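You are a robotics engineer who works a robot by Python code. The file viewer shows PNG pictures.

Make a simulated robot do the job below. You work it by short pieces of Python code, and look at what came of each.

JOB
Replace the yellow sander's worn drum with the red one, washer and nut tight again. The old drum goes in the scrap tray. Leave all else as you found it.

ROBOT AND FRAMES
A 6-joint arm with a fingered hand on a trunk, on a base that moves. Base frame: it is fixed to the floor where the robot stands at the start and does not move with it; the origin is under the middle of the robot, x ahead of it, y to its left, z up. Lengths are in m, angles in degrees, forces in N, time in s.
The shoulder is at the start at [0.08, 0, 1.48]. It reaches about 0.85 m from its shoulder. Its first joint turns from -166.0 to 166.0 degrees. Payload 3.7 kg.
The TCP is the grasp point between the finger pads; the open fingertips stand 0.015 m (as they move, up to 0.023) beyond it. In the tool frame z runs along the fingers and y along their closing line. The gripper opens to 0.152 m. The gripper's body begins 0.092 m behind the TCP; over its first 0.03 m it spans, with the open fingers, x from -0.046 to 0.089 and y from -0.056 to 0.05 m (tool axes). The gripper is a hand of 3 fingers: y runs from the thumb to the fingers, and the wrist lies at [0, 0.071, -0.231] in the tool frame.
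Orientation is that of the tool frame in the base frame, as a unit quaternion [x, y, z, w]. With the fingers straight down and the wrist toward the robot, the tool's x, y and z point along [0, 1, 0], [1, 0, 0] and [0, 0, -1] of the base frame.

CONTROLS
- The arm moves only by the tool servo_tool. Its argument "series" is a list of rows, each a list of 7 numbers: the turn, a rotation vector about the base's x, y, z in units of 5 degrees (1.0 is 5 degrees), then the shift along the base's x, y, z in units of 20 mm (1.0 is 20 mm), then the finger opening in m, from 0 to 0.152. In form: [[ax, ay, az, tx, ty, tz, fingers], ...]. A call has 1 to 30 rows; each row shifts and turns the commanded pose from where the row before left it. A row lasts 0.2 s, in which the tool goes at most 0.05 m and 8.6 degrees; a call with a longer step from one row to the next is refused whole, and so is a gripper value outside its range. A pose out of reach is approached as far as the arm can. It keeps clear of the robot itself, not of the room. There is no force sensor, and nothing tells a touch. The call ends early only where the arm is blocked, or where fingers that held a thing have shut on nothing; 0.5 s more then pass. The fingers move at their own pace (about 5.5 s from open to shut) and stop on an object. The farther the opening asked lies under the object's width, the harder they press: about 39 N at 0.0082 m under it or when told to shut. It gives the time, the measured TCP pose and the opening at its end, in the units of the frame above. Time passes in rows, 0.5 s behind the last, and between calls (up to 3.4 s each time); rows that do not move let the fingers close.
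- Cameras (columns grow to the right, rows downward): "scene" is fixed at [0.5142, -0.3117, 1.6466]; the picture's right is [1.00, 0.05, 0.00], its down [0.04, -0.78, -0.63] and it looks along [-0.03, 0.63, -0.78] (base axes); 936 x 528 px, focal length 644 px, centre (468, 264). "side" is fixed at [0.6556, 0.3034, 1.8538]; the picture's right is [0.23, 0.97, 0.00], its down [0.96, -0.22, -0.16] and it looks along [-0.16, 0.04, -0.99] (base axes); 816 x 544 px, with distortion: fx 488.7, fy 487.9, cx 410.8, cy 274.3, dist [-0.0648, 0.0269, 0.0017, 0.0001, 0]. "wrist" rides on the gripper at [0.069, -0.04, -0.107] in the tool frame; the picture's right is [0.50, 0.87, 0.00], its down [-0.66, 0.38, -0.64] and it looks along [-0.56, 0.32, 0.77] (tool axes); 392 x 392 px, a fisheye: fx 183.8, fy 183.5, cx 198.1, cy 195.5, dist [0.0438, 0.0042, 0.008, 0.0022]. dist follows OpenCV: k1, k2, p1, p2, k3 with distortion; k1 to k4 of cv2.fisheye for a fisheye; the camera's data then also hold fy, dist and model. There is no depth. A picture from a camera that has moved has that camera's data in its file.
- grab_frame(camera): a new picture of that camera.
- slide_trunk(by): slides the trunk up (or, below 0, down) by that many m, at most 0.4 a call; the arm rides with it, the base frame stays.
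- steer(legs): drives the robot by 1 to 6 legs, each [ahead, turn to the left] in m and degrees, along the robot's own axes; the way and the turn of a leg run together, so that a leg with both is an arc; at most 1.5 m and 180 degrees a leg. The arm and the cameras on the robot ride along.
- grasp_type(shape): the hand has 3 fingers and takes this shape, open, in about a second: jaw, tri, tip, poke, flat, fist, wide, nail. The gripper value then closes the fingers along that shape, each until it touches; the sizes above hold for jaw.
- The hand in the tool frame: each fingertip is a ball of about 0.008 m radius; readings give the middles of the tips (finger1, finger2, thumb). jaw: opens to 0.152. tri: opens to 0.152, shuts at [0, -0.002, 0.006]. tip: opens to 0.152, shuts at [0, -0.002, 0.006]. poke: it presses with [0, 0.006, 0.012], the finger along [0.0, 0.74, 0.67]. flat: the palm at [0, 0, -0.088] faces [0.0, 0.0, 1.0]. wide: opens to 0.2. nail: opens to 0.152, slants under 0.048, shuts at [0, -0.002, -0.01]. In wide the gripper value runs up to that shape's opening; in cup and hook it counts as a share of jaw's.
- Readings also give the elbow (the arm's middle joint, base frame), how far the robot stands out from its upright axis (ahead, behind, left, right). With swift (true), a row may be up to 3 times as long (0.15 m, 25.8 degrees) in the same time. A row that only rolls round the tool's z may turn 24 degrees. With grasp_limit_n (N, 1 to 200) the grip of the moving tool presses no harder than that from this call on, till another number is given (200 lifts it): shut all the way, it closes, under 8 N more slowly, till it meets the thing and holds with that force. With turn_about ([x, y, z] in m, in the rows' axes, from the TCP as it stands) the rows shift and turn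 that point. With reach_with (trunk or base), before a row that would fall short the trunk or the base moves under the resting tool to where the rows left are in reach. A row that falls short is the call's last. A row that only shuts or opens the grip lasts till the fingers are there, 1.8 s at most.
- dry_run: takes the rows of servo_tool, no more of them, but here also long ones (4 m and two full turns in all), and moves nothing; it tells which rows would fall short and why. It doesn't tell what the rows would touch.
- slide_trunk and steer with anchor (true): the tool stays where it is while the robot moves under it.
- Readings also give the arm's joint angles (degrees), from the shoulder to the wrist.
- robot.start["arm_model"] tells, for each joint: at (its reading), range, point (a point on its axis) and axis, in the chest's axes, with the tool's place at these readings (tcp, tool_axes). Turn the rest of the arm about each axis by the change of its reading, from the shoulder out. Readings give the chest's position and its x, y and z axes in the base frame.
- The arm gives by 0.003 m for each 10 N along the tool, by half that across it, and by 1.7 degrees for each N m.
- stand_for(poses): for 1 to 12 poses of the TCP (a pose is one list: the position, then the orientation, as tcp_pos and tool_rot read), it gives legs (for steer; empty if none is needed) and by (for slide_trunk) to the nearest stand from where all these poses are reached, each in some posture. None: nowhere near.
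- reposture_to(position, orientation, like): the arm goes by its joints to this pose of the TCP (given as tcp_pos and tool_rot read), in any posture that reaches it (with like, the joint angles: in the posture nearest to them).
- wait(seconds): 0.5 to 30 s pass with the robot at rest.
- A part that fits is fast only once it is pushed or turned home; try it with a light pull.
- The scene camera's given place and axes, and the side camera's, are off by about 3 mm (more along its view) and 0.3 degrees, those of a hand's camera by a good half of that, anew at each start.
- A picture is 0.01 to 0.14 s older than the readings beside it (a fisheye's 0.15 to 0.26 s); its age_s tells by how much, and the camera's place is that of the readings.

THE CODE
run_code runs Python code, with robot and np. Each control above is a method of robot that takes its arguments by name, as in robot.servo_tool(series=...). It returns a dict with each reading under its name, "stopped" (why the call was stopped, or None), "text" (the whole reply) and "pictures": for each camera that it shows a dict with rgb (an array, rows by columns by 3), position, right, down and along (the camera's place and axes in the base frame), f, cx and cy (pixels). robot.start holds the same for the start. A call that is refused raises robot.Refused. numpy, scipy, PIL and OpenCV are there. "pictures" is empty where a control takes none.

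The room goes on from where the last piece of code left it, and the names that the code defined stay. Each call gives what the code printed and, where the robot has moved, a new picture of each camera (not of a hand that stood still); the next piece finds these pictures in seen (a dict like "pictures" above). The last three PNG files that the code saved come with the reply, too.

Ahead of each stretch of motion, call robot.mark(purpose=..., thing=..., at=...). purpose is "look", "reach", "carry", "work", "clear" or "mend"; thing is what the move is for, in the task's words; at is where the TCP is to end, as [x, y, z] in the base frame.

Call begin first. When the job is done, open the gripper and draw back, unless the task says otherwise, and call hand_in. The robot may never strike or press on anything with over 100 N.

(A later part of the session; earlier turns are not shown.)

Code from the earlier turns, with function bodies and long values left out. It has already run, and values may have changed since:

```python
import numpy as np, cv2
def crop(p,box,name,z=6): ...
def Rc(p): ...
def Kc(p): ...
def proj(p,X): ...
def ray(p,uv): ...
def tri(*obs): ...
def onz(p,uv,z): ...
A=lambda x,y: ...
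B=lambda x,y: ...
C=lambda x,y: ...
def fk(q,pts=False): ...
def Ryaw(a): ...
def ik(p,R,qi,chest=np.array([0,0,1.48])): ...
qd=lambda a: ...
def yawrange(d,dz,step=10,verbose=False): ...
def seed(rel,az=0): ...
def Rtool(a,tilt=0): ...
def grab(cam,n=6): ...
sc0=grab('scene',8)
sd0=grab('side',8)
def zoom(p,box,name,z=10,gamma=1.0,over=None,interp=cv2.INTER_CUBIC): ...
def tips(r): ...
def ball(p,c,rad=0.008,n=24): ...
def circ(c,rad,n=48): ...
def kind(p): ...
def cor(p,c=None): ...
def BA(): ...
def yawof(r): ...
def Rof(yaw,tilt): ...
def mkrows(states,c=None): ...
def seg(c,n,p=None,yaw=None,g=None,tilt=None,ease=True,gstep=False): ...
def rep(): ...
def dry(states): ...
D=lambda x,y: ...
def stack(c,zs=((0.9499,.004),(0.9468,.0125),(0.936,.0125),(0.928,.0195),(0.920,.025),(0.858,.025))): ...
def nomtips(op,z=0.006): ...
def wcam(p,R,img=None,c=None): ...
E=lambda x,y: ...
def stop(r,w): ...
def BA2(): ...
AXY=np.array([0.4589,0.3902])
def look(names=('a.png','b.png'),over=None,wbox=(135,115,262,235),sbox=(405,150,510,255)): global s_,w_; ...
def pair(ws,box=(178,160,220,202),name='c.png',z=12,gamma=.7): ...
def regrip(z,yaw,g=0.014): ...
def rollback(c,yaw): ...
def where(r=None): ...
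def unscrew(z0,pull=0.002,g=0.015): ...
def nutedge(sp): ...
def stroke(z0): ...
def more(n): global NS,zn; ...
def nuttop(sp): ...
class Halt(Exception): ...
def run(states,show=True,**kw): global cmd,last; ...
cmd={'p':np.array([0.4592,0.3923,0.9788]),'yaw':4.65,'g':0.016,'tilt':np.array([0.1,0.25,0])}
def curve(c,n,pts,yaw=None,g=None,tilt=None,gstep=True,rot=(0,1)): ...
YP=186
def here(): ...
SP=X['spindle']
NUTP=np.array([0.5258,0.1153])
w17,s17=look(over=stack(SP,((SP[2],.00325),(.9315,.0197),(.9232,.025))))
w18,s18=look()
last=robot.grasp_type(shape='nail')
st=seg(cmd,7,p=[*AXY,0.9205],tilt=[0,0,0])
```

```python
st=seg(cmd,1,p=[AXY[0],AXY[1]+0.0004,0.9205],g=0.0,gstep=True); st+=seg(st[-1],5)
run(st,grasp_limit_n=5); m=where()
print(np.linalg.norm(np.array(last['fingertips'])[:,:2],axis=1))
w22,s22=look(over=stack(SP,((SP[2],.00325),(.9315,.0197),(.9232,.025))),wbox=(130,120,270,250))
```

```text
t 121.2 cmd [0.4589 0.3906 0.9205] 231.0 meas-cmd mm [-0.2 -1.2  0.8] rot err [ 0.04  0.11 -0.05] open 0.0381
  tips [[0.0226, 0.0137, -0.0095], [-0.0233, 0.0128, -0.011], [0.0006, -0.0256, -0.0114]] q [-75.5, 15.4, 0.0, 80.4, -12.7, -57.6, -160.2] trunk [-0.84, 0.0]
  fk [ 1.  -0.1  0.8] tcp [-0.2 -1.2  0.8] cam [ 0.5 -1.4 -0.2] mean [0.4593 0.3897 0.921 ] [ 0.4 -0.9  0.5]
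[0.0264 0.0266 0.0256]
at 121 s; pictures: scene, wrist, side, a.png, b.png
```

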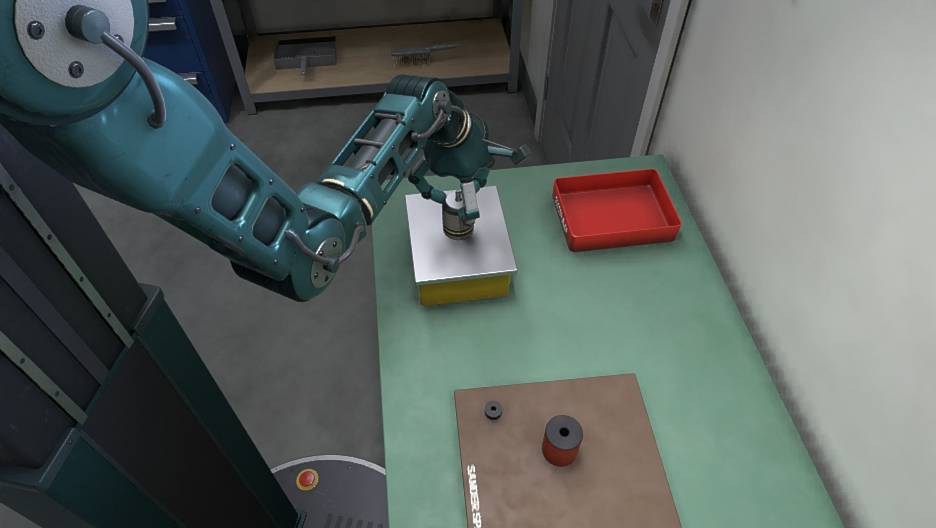

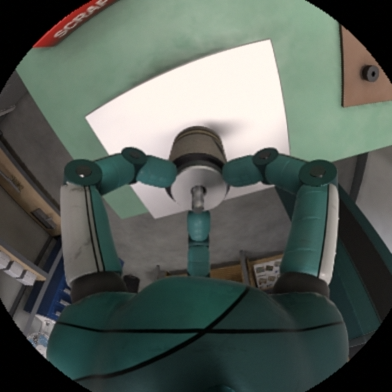

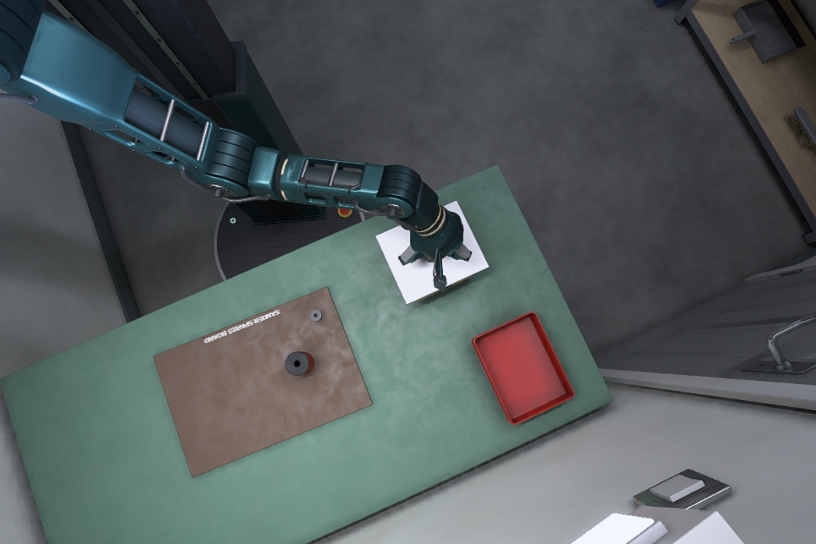

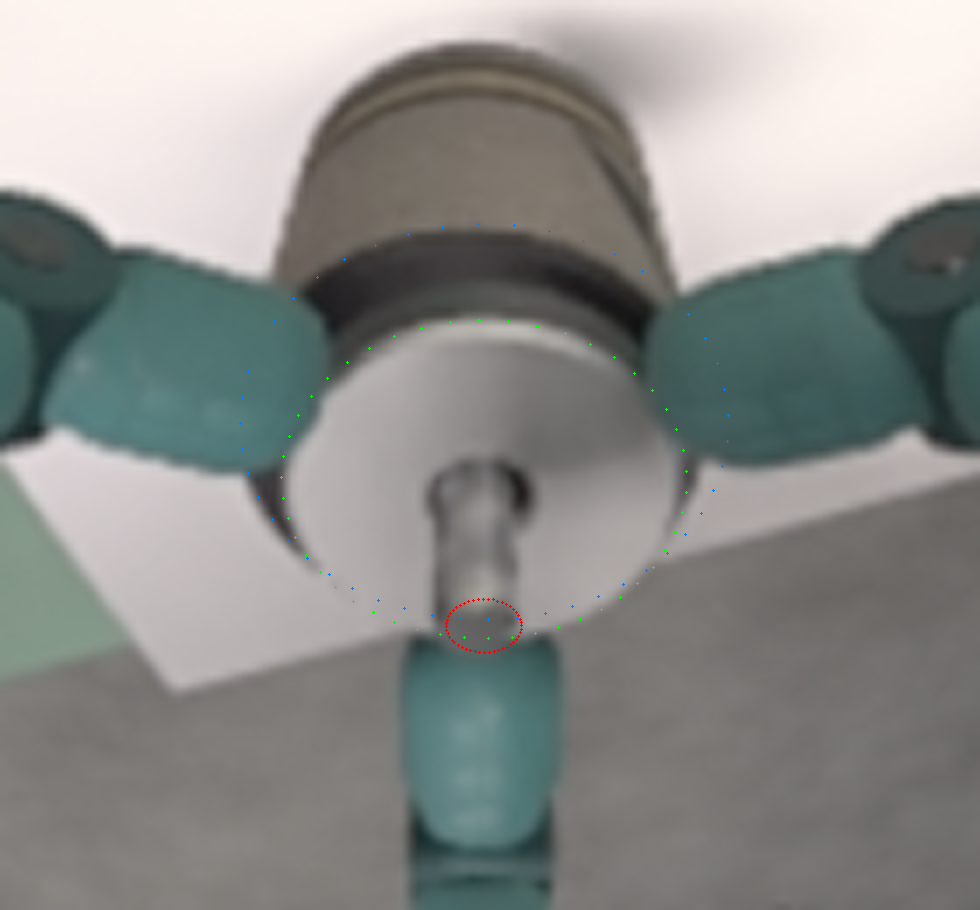

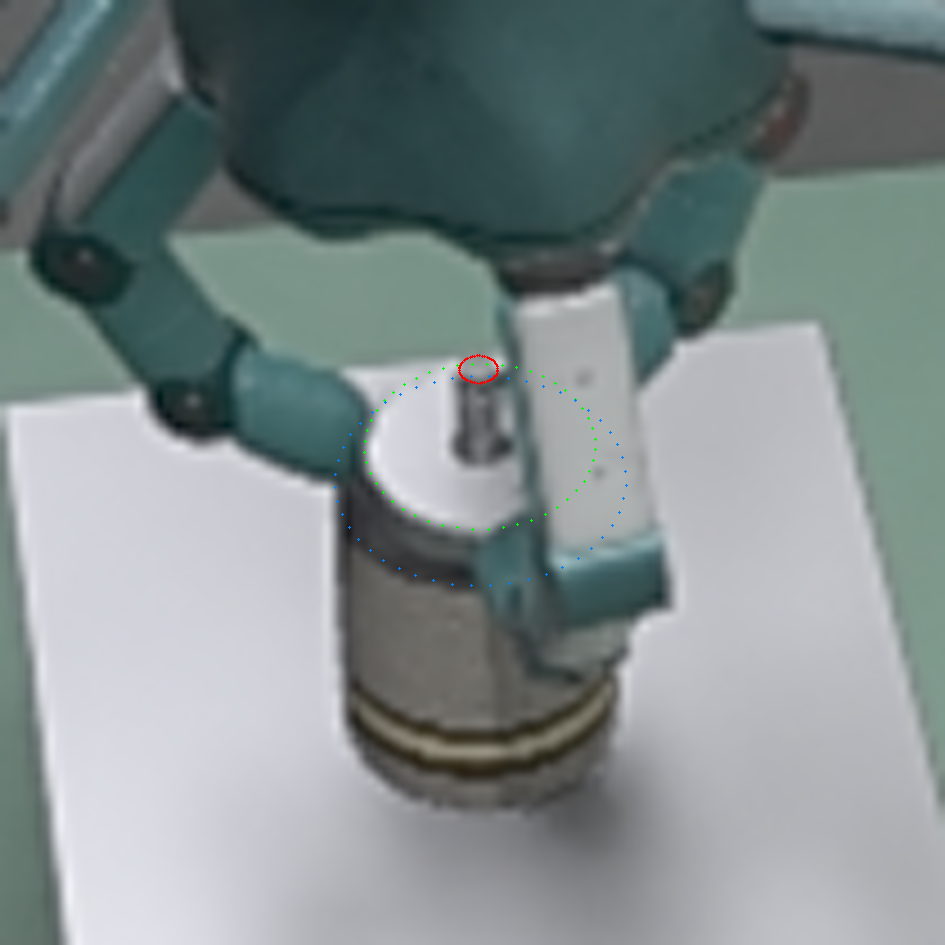

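```python
robot.mark(purpose="carry",thing="washer",at=[*NUTP,0.783])
try:
    run(seg(cmd,2,p=[AXY[0],AXY[1]+0.0004,0.933],ease=False))
except Halt as e: print(e)
m=where()
print(np.linalg.norm(np.array(last['fingertips'])[:,:2],axis=1))
w23,s23=look(wbox=(130,120,270,250))
pair([w22,w23],box=(155,150,243,225),z=8)
```

```text
t 122.1 cmd [0.4589 0.3906 0.933 ] 231.0 meas-cmd mm [-0.2 -0.9  0.2] rot err [ 0.15  0.07 -0.05] open 0.038
  tips [[0.0219, 0.0132, -0.0104], [-0.0233, 0.0128, -0.011], [0.0006, -0.0256, -0.0114]] q [-75.5, 15.3, 0.0, 83.2, -12.3, -60.2, -160.9] trunk [-0.84, 0.0]
  fk [ 0.6 -0.1  0.5] tcp [-0.2 -0.9  0.2] cam [-0.4 -0.4  0.7] mean [0.4589 0.3901 0.9335] [-0.  -0.5  0.5]
[0.0256 0.0266 0.0256]
at 122 s; pictures: scene, wrist, side, a.png, b.png, c.png
```

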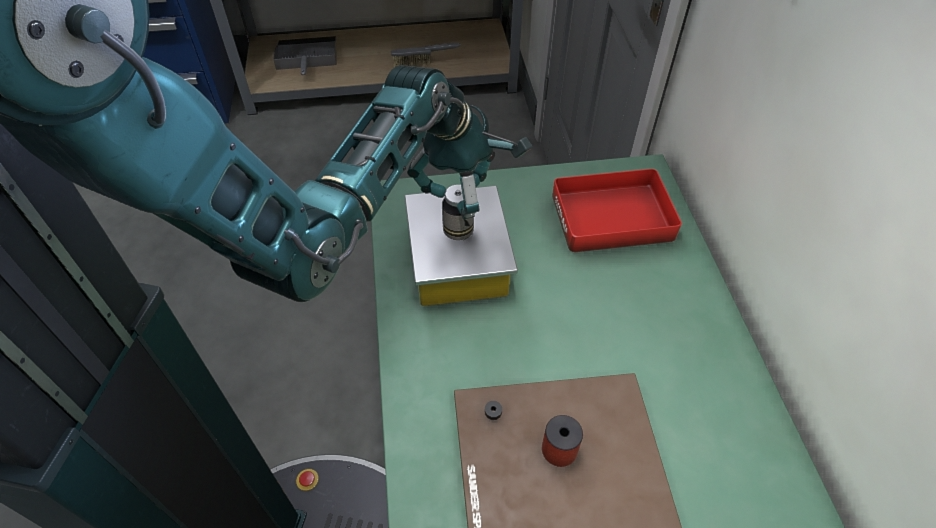

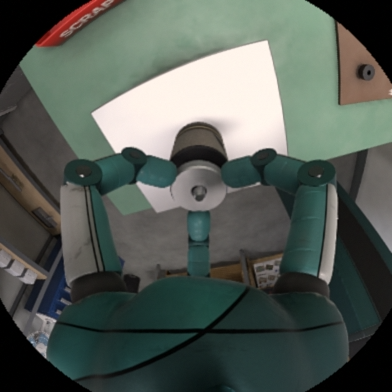

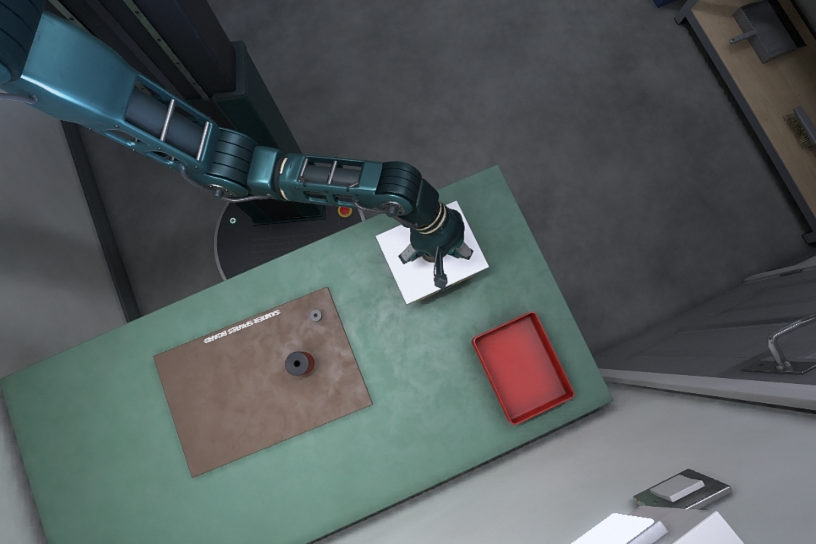

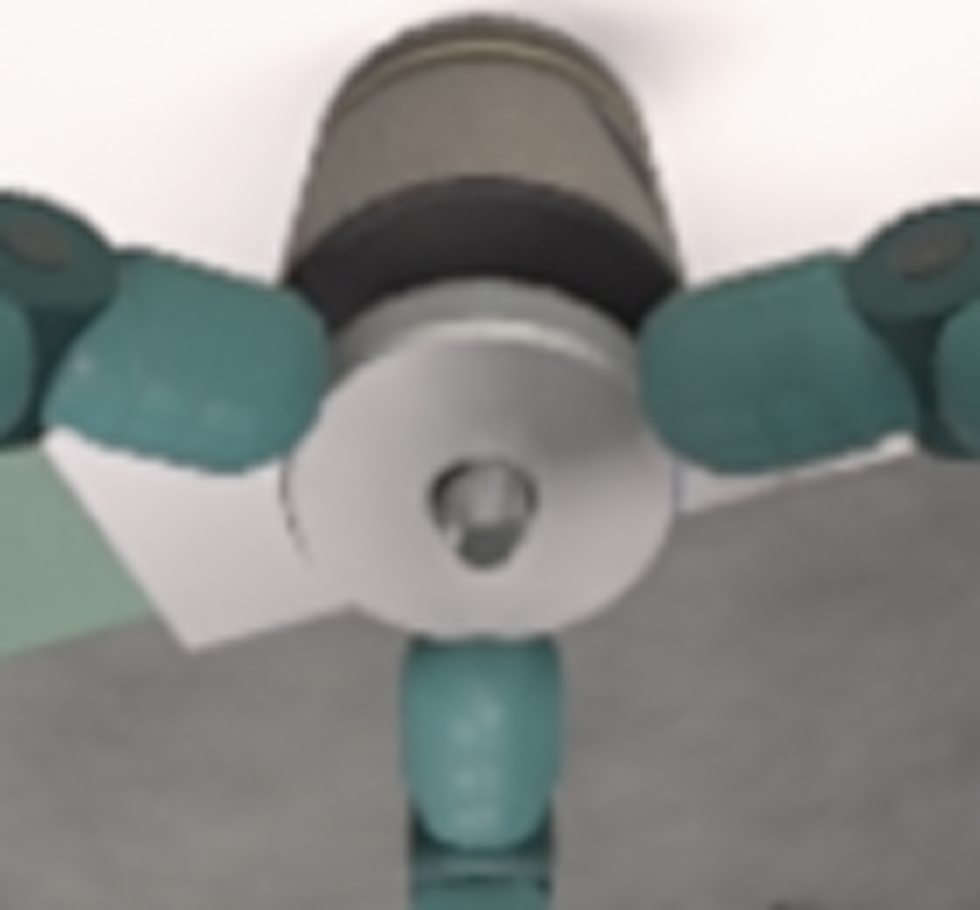

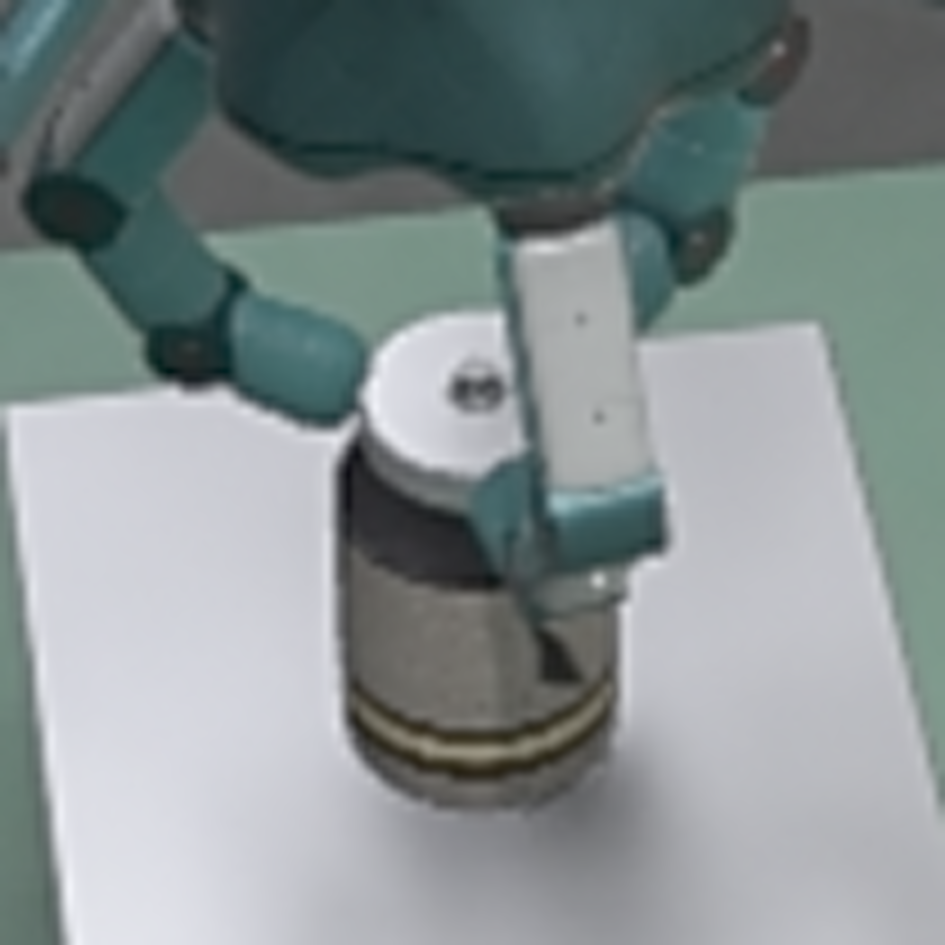

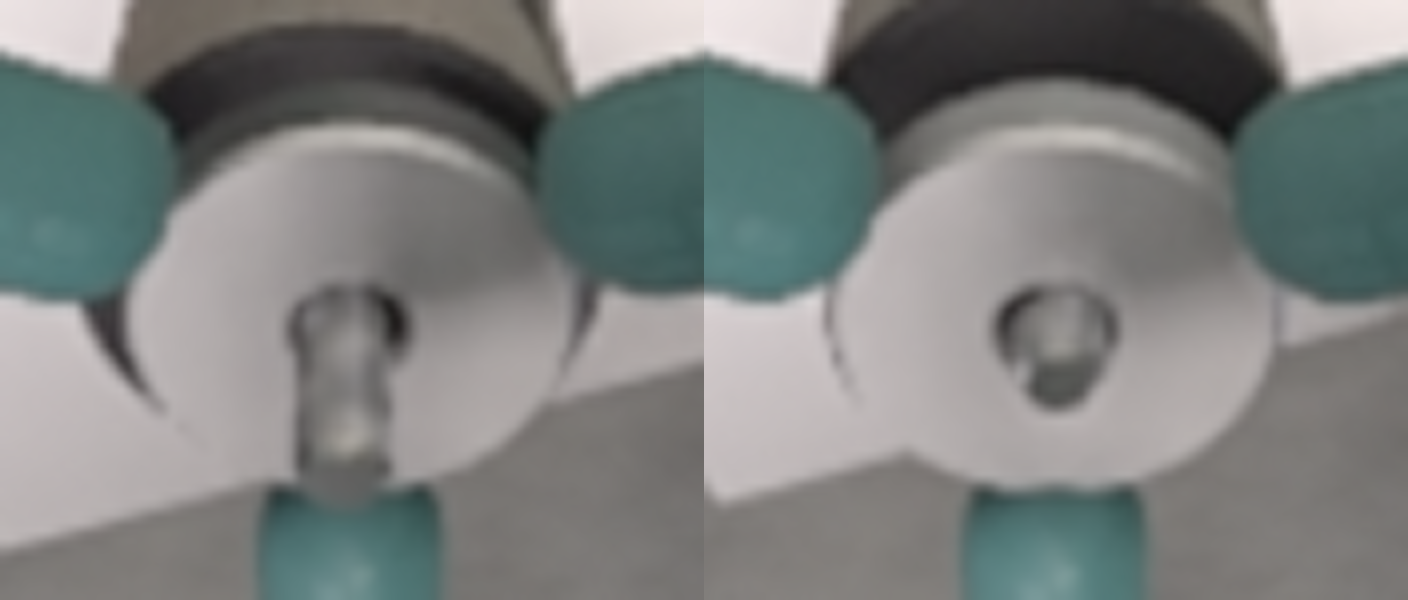

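```python
sd5=grab('side',3)
def darkc(p,uv,r=3):
    x0,y0=int(uv[0])-r,int(uv[1])-r; g=p['fl'][y0:y0+2*r+1,x0:x0+2*r+1].mean(2); w=np.clip(np.median(g)*0.8-g,0,None)
    yy,xx=np.mgrid[:2*r+1,:2*r+1]; return (x0+.5+(w*xx).sum()/w.sum(),y0+.5+(w*yy).sum()/w.sum())
a=darkc(s23,(493,408)); b=darkc(sd5,(316,315)); NT,res=tri((s23,a),(cor(sd5),b)); print(a,b,NT,res,onz(s23,a,0.7845),onz(cor(sd5),b,0.7845))
assert np.linalg.norm(NT[:2]-NUTP)<0.004
NP2=(NUTP+onz(s23,a,0.7845)[:2])/2; print(NP2)
st=seg(cmd,4,p=[AXY[0],AXY[1]+0.0004,0.963],ease=False)
st+=curve(st[-1],18,[[0.462,0.375,0.985],[0.485,0.27,0.98],[*NP2,0.93],[*NP2,0.789]],yaw=YP,rot=(0,.7))
st+=seg(st[-1],3,p=[*NP2,0.7822],ease=False)
try: run(st)
except Halt as e: print(e)
m=where()
w24,s24=look(wbox=(130,120,270,250),sbox=(440,350,560,470))
pair([w23,w24],box=(155,150,243,225),z=8)
```

```text
(np.float64(493.52124137931037), np.float64(408.4338850574713)) (np.float64(315.55215321359015), np.float64(315.310430642718)) [0.5251 0.1154 0.7863] [array([0.1 , 0.06]), array([ 0.01, -0.07])] [0.525  0.1163 0.7845] [0.525  0.115  0.7845]
[0.5254 0.1158]
t 127.4 cmd [0.5254 0.1158 0.7822] 186.0 meas-cmd mm [-0.9  0.3  0. ] rot err [ 0.    0.   -0.32] open 0.0362
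  tips [[0.0232, 0.0129, -0.0098], [-0.0226, 0.0127, -0.0095], [0.0006, -0.0256, -0.0114]] q [-42.8, -6.4, 0.0, 76.1, -30.8, -37.5, -131.4] trunk [-0.84, 0.0]
  fk [0.5 0.4 0.4] tcp [-0.9  0.3  0. ] cam [-1.3 -0.8  0.1] mean [0.5248 0.1158 0.7823] [-0.6 -0.   0.1]
at 127 s; pictures: scene, wrist, side, a.png, b.png, c.png
```

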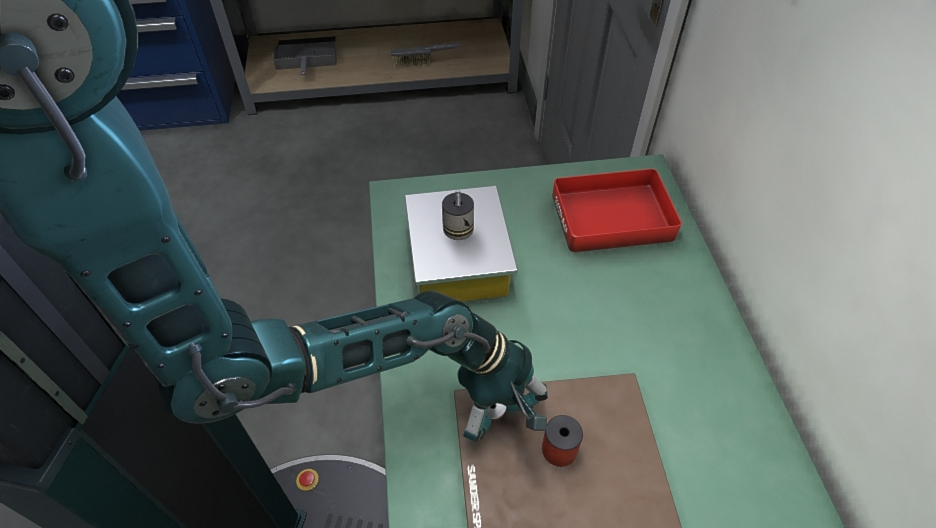

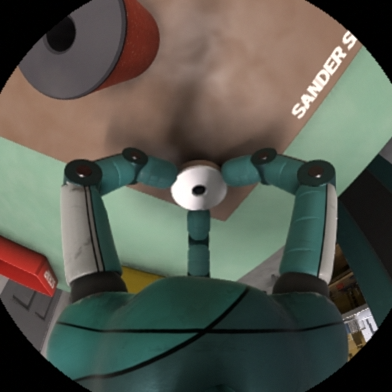

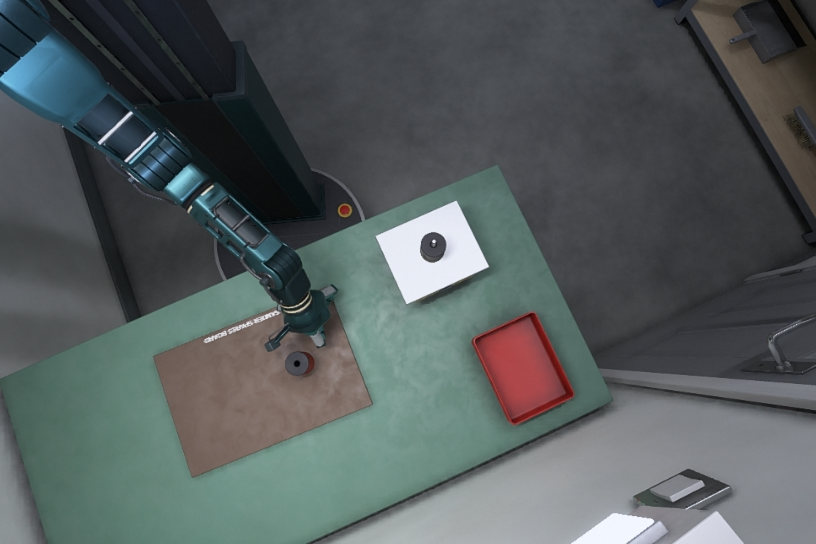

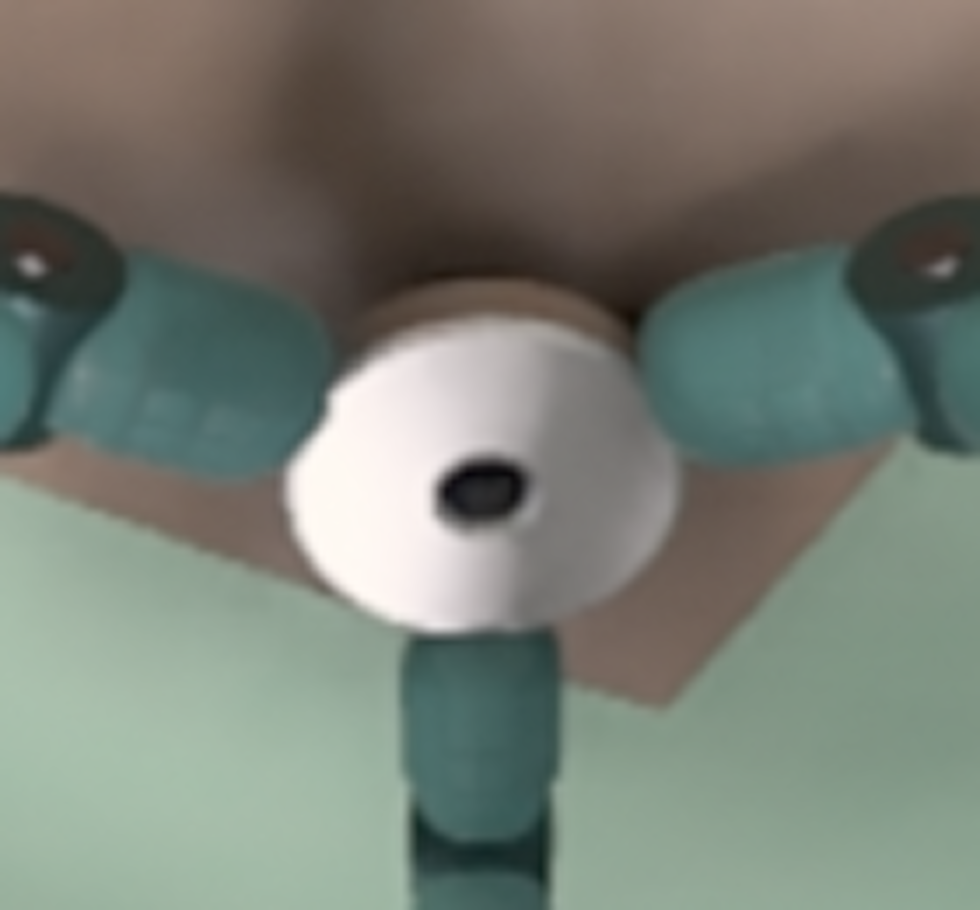

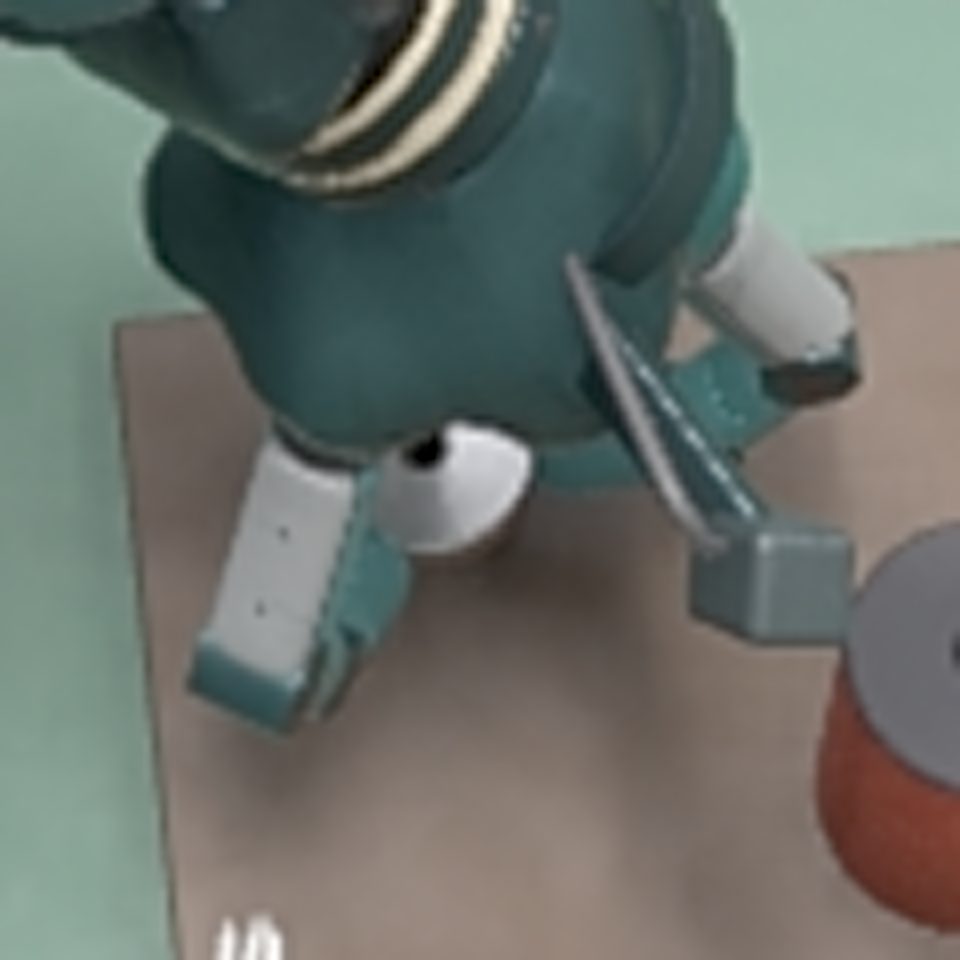

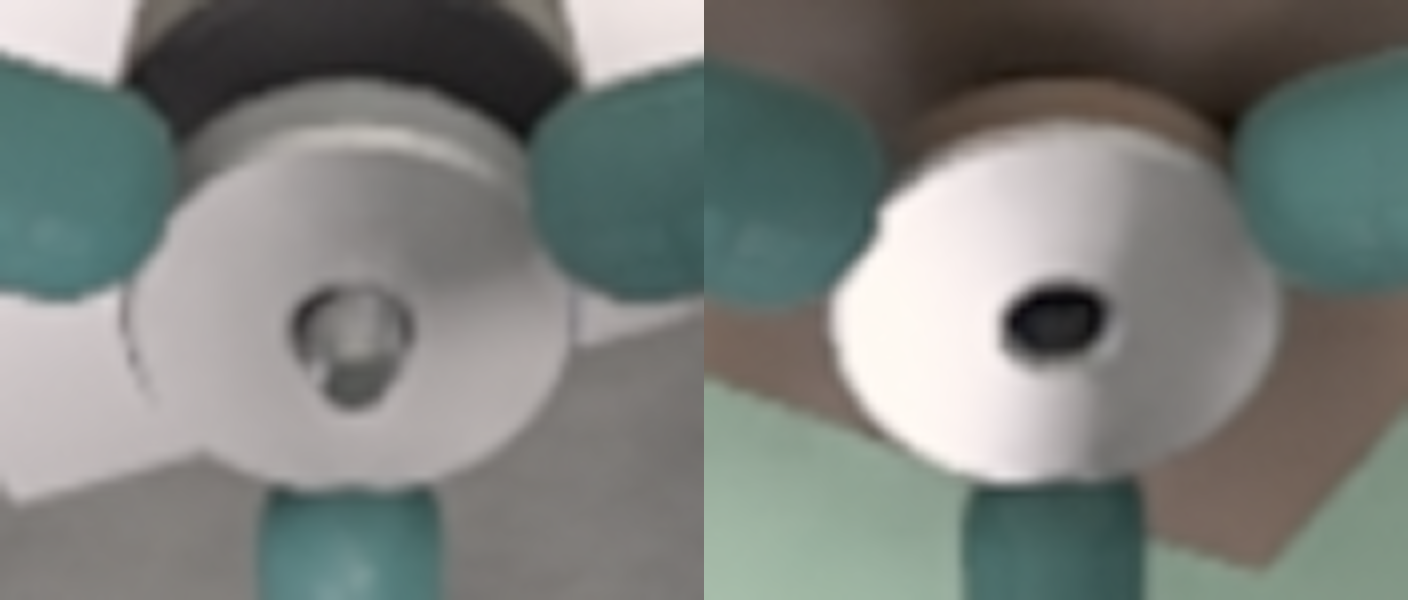

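```python
robot.mark(purpose="clear",thing="washer",at=[*NP2,0.88])
st=seg(cmd,1,p=[*NP2,0.7816]); st+=seg(st[-1],1,g=0.046,gstep=True)
run(st); where()
w25,s25=look(wbox=(130,120,270,250),sbox=(440,350,560,470))
assert np.linalg.norm(np.array(last['fingertips'])[:,:2],axis=1).min()>0.029
run(curve(cmd,7,[[*NP2,0.84],[0.518,0.135,0.885]],yaw=188),grasp_limit_n=200)
robot.mark(purpose="reach",thing="worn drum",at=[*AXY,0.917])
last=robot.grasp_type(shape='jaw'); cmd['g']=0.152
st=curve(cmd,17,[[0.505,0.18,0.98],[0.475,0.32,1.02],[*AXY,1.01],[*AXY,0.917]],yaw=231,g=0.064,rot=(0.1,1))
run(st); m=where()
w26,s26=look(over=stack(SP,((SP[2],.00325),(.9232,.0245))),wbox=(110,110,290,260))
pair([w24,w25],box=(145,150,253,225),z=7)
TR=np.array([tri((cor(sc0),uv),(cor(sd0),uv2))[0] for uv,uv2 in [((540+90/6,150+172/6),(535,312.5)),((540+695/6,150+112/6),(574.5,397)),((540+850/6,150+448/6),(512,424.5)),((540+200/6,150+522/6),(472,339.5))]]); print(TR)
```

```text
t 128.8 cmd [0.5254 0.1158 0.7816] 186.0 meas-cmd mm [ 0.4 -0.5 -0.2] rot err [ 0.    0.   -0.32] open 0.0469
  tips [[0.0271, 0.0166, -0.01], [-0.0265, 0.015, -0.01], [0.0001, -0.0308, -0.01]] q [-42.8, -6.4, 0.0, 75.8, -30.9, -37.3, -131.2] trunk [-0.84, 0.0]
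  fk [-0.4  0.  -0.4] tcp [ 0.4 -0.5 -0.2] cam [-1.3  0.3 -0.4] mean [0.525  0.1158 0.7813] [-0.4 -0.  -0.3]
t 130.6 cmd [0.518 0.135 0.885] 188.0 meas-cmd mm [-0.1  0.3 -1.2] rot err [ 0.32  0.02 -0.38] open 0.0469
  tips [[0.0271, 0.0166, -0.01], [-0.0275, 0.016, -0.0096], [-0.0002, -0.0319, -0.0106]] q [-47.2, -10.7, 0.0, 103.4, -22.8, -59.1, -142.5] trunk [-0.84, 0.0]
t 135.3 cmd [0.4589 0.3902 0.917 ] 231.0 meas-cmd mm [ 1.   1.8 -0.3] rot err [ 0.33  0.25 -0.15] open 0.0641
  tips [[0.0343, 0.0196, 0.0059], [-0.0339, 0.0208, 0.0058], [0.0001, -0.0412, 0.0054]] q [-75.3, 15.4, 0.0, 79.5, -12.5, -56.5, -159.9] trunk [-0.84, 0.0]
  fk [1.2 1.2 0.1] tcp [ 1.   1.8 -0.3] cam [-0.1 -0.2 -0.7] mean [0.4596 0.3912 0.9167] [ 0.7  1.  -0.3]
[[0.6267 0.5805 0.802 ]
 [0.8177 0.6151 0.8046]
 [0.8424 0.4718 0.8066]
 [0.6526 0.4332 0.8064]]
at 135 s; pictures: scene, wrist, side, a.png, b.png, c.png
```

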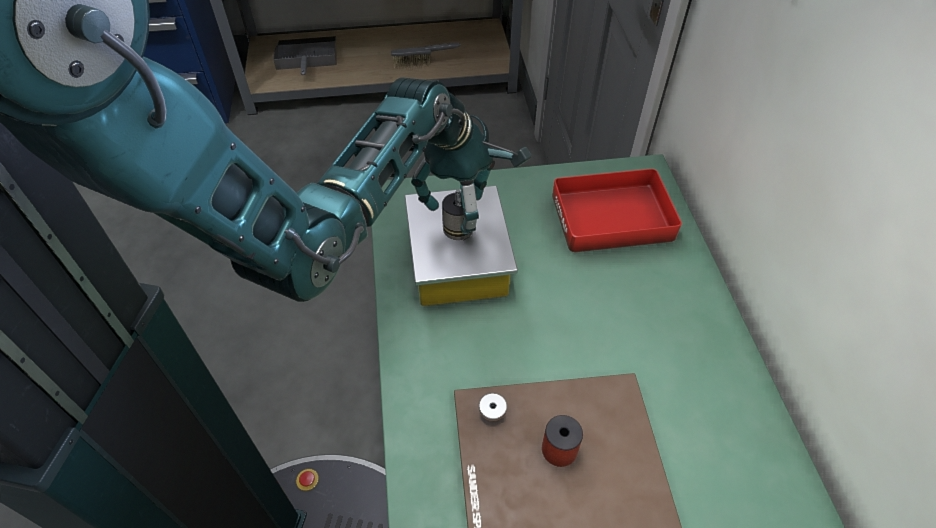

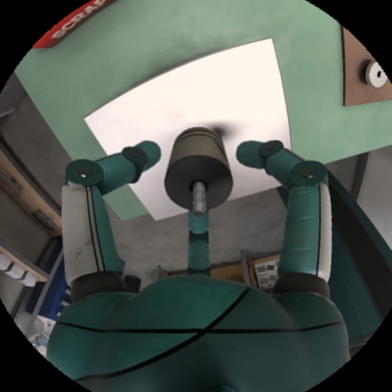

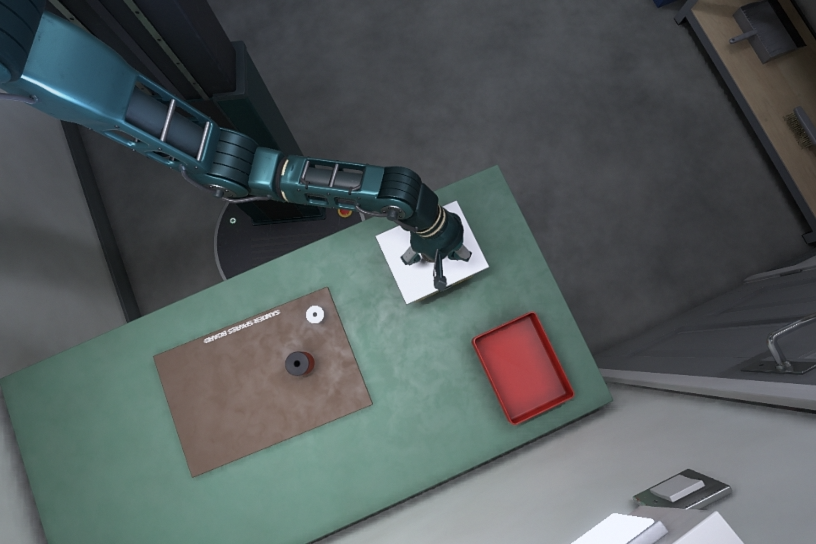

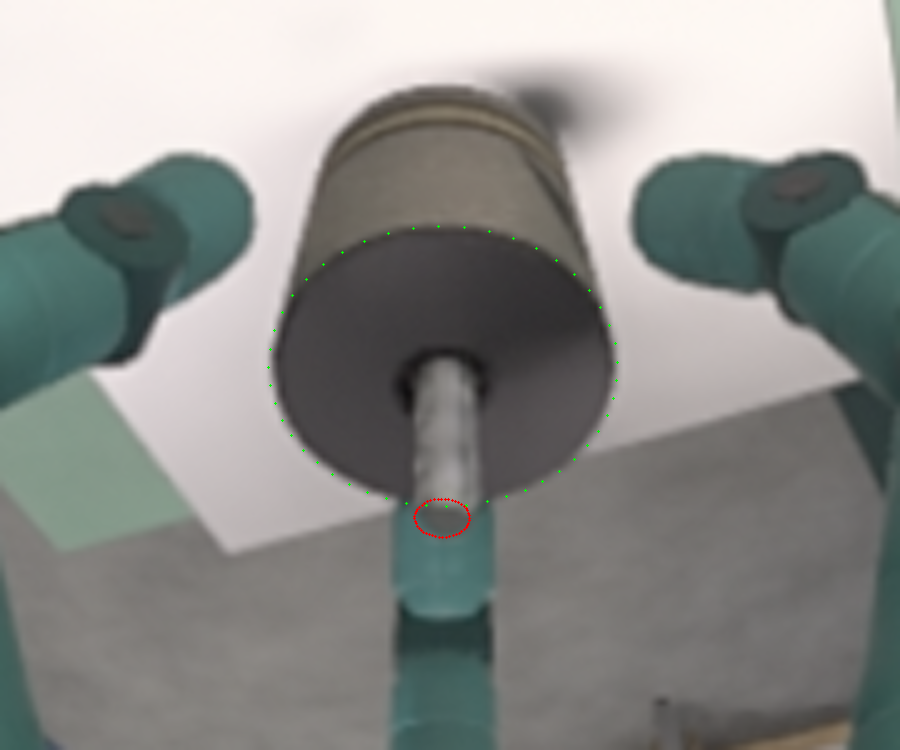

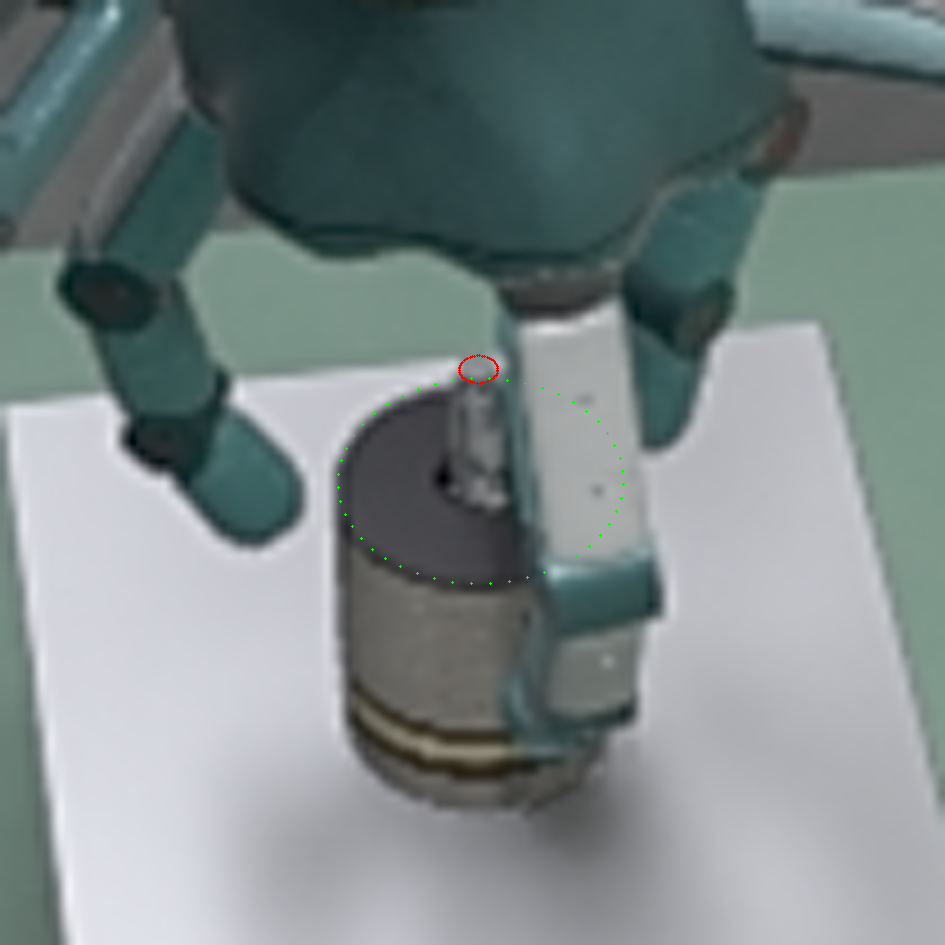

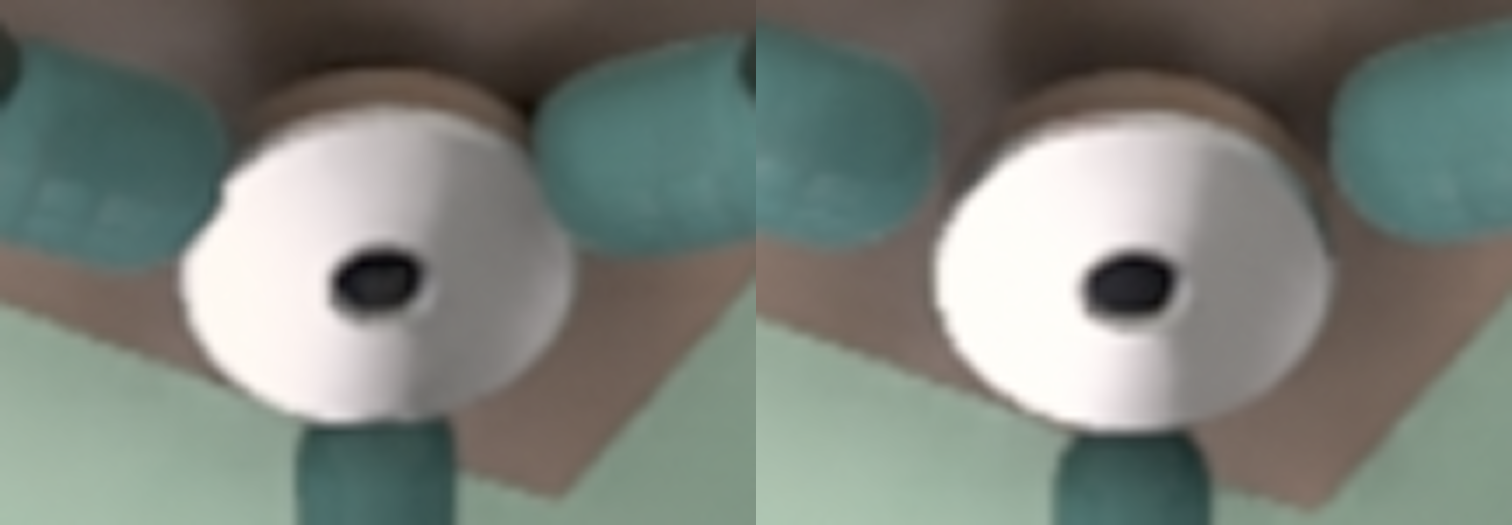

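```python
cmd['p']=np.array([0.4591,0.3905,0.917]); cmd['tilt']=np.array([0.2,0.15,0])
st=seg(cmd,1,p=[*AXY,0.917],tilt=[0,0,0],g=0.040,gstep=True); st+=seg(st[-1],5)
run(st,grasp_limit_n=20); where()
w27,s27=look(wbox=(110,110,290,260))
assert last['opening']>0.044
robot.mark(purpose="carry",thing="worn drum",at=[0.70,0.50,0.817])
try: run(seg(cmd,12,p=[*AXY,1.018]))
except Halt as e: print(e)
where()
w28,s28=look(wbox=(110,90,290,240),sbox=(400,120,520,260))
pair([w27,w28],box=(145,115,253,225),z=7)
ex=(TR[2]-TR[3]+TR[1]-TR[0]); ex[2]=0; ex/=np.linalg.norm(ex); ey=np.array([-ex[1],ex[0],0])
Rch=np.array(last['chest axes']).T; ch=np.array([0.1876,-0.0119,1.4796])
def ikb(p,R,trunk=0,q=None): return ik(Rch.T@(np.array(p)-ch-[0,0,trunk]),Rch.T@R,last['joint angles'] if q is None else q,np.zeros(3))
S=ch+Rch@[0.08,0,0]
for mg in (0.05,0.06):
    TP=TR[3]+mg*ex+mg*ey; TP[2]=0.818; v=TP-S; az=np.degrees(np.arctan2(v[1],v[0])); print(TP,np.hypot(*v[:2]),az)
    ax=np.array([np.sin(np.radians(az)),-np.cos(np.radians(az)),0])
    for tl in (0,3,6,9):
        for tk in (-0.25,-0.3,-0.35,-0.4):
            q,e=ikb(TP,Rof(az+166,ax*tl),tk); print('  ',tl,tk,q.round(0),round(e,4))
```

```text
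t 137.4 cmd [0.4589 0.3902 0.917 ] 231.0 meas-cmd mm [ 0.8 -0.1  0. ] rot err [-0.07  0.15 -0.15] open 0.0457
  tips [[0.0248, 0.0142, 0.005], [-0.0265, 0.0157, 0.0046], [0.0001, -0.0295, 0.0053]] q [-75.4, 15.6, 0.0, 79.4, -12.7, -57.1, -160.0] trunk [-0.84, 0.0]
  fk [1.2 0.3 0.4] tcp [ 0.8 -0.1  0. ] cam [-0.8 -0.1  0.9] mean [0.4593 0.3902 0.9174] [0.4 0.  0.4]
t 140.3 cmd [0.4589 0.3902 1.018 ] 231.0 meas-cmd mm [2.1 0.2 0.8] rot err [-0.07  0.15 -0.15] open 0.0464
  tips [[0.0248, 0.0142, 0.005], [-0.0265, 0.0157, 0.0046], [0.0001, -0.0295, 0.0053]] q [-75.4, 18.0, 0.0, 98.1, -10.9, -77.7, -164.7] trunk [-0.84, 0.0]
  fk [1.4 0.5 0.8] tcp [2.1 0.2 0.8] cam [ 1.1 -0.8  1.8] mean [0.4604 0.3902 1.0191] [ 1.5 -0.   1.1]
[0.6923 0.4918 0.818 ] 0.6677316717237599 50.42238713423993
   0 -0.25 [ -60.   67.    0.   14.  -15.  -40. -156.] 0.0688
   0 -0.3 [ -60.   72.    0.   14.  -14.  -46. -158.] 0.0233
   0 -0.35 [ -60.   72.    0.   23.  -12.  -57. -161.] 0.0
   0 -0.4 [ -60.   74.    0.   31.  -11.  -66. -163.] 0.0
   3 -0.25 [ -60.   66.    0.   14.  -16.  -38. -155.] 0.0328
   3 -0.3 [ -60.   65.    0.   27.  -13.  -51. -160.] 0.0
   3 -0.35 [ -60.   65.    0.   38.  -11.  -62. -162.] 0.0
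   3 -0.4 [ -60.   68.    0.   42.  -11.  -69. -164.] 0.0
   6 -0.25 [ -60.   63.    0.   19.  -16.  -39. -155.] 0.0
   6 -0.3 [ -60.   60.    0.   39.  -13.  -54. -160.] 0.0
   6 -0.35 [ -60.   61.    0.   46.  -11.  -63. -163.] 0.0
   6 -0.4 [ -60.   64.    0.   50.  -11.  -70. -164.] 0.0
   9 -0.25 [ -60.   56.    0.   34.  -15.  -43. -157.] 0.0
   9 -0.3 [ -60.   56.    0.   46.  -13.  -55. -161.] 0.0
   9 -0.35 [ -60.   58.    0.   53.  -12.  -63. -163.] 0.0
   9 -0.4 [ -60.   61.    0.   56.  -11.  -70. -164.] 0.0
[0.7002 0.5035 0.818 ] 0.6818111938067504 50.53526662534808
   0 -0.25 [ -60.   67.    0.   14.  -16.  -38. -156.] 0.1173
   0 -0.3 [ -60.   72.    0.   14.  -14.  -44. -158.] 0.071
   0 -0.35 [ -60.   76.    0.   14.  -13.  -50. -160.] 0.0405
   0 -0.4 [ -60.   81.    0.   14.  -12.  -55. -161.] 0.0246
   3 -0.25 [ -60.   66.    0.   14.  -17.  -36. -154.] 0.0819
   3 -0.3 [ -60.   71.    0.   14.  -15.  -42. -157.] 0.034
   3 -0.35 [ -60.   76.    0.   14.  -14.  -48. -159.] 0.0023
   3 -0.4 [ -60.   75.    0.   27.  -12.  -61. -162.] 0.0
   6 -0.25 [ -60.   66.    0.   14.  -18.  -34. -153.] 0.047
   6 -0.3 [ -60.   68.    0.   19.  -15.  -44. -157.] 0.0
   6 -0.35 [ -60.   66.    0.   35.  -12.  -57. -161.] 0.0
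   6 -0.4 [ -60.   69.    0.   40.  -11.  -64. -163.] 0.0
   9 -0.25 [ -60.   65.    0.   14.  -19.  -32. -151.] 0.0127
   9 -0.3 [ -60.   61.    0.   35.  -14.  -49. -159.] 0.0
   9 -0.35 [ -60.   62.    0.   44.  -12.  -58. -162.] 0.0
   9 -0.4 [ -60.   65.    0.   48.  -11.  -65. -163.] 0.0
at 140 s; pictures: scene, wrist, side, a.png, b.png, c.png
```

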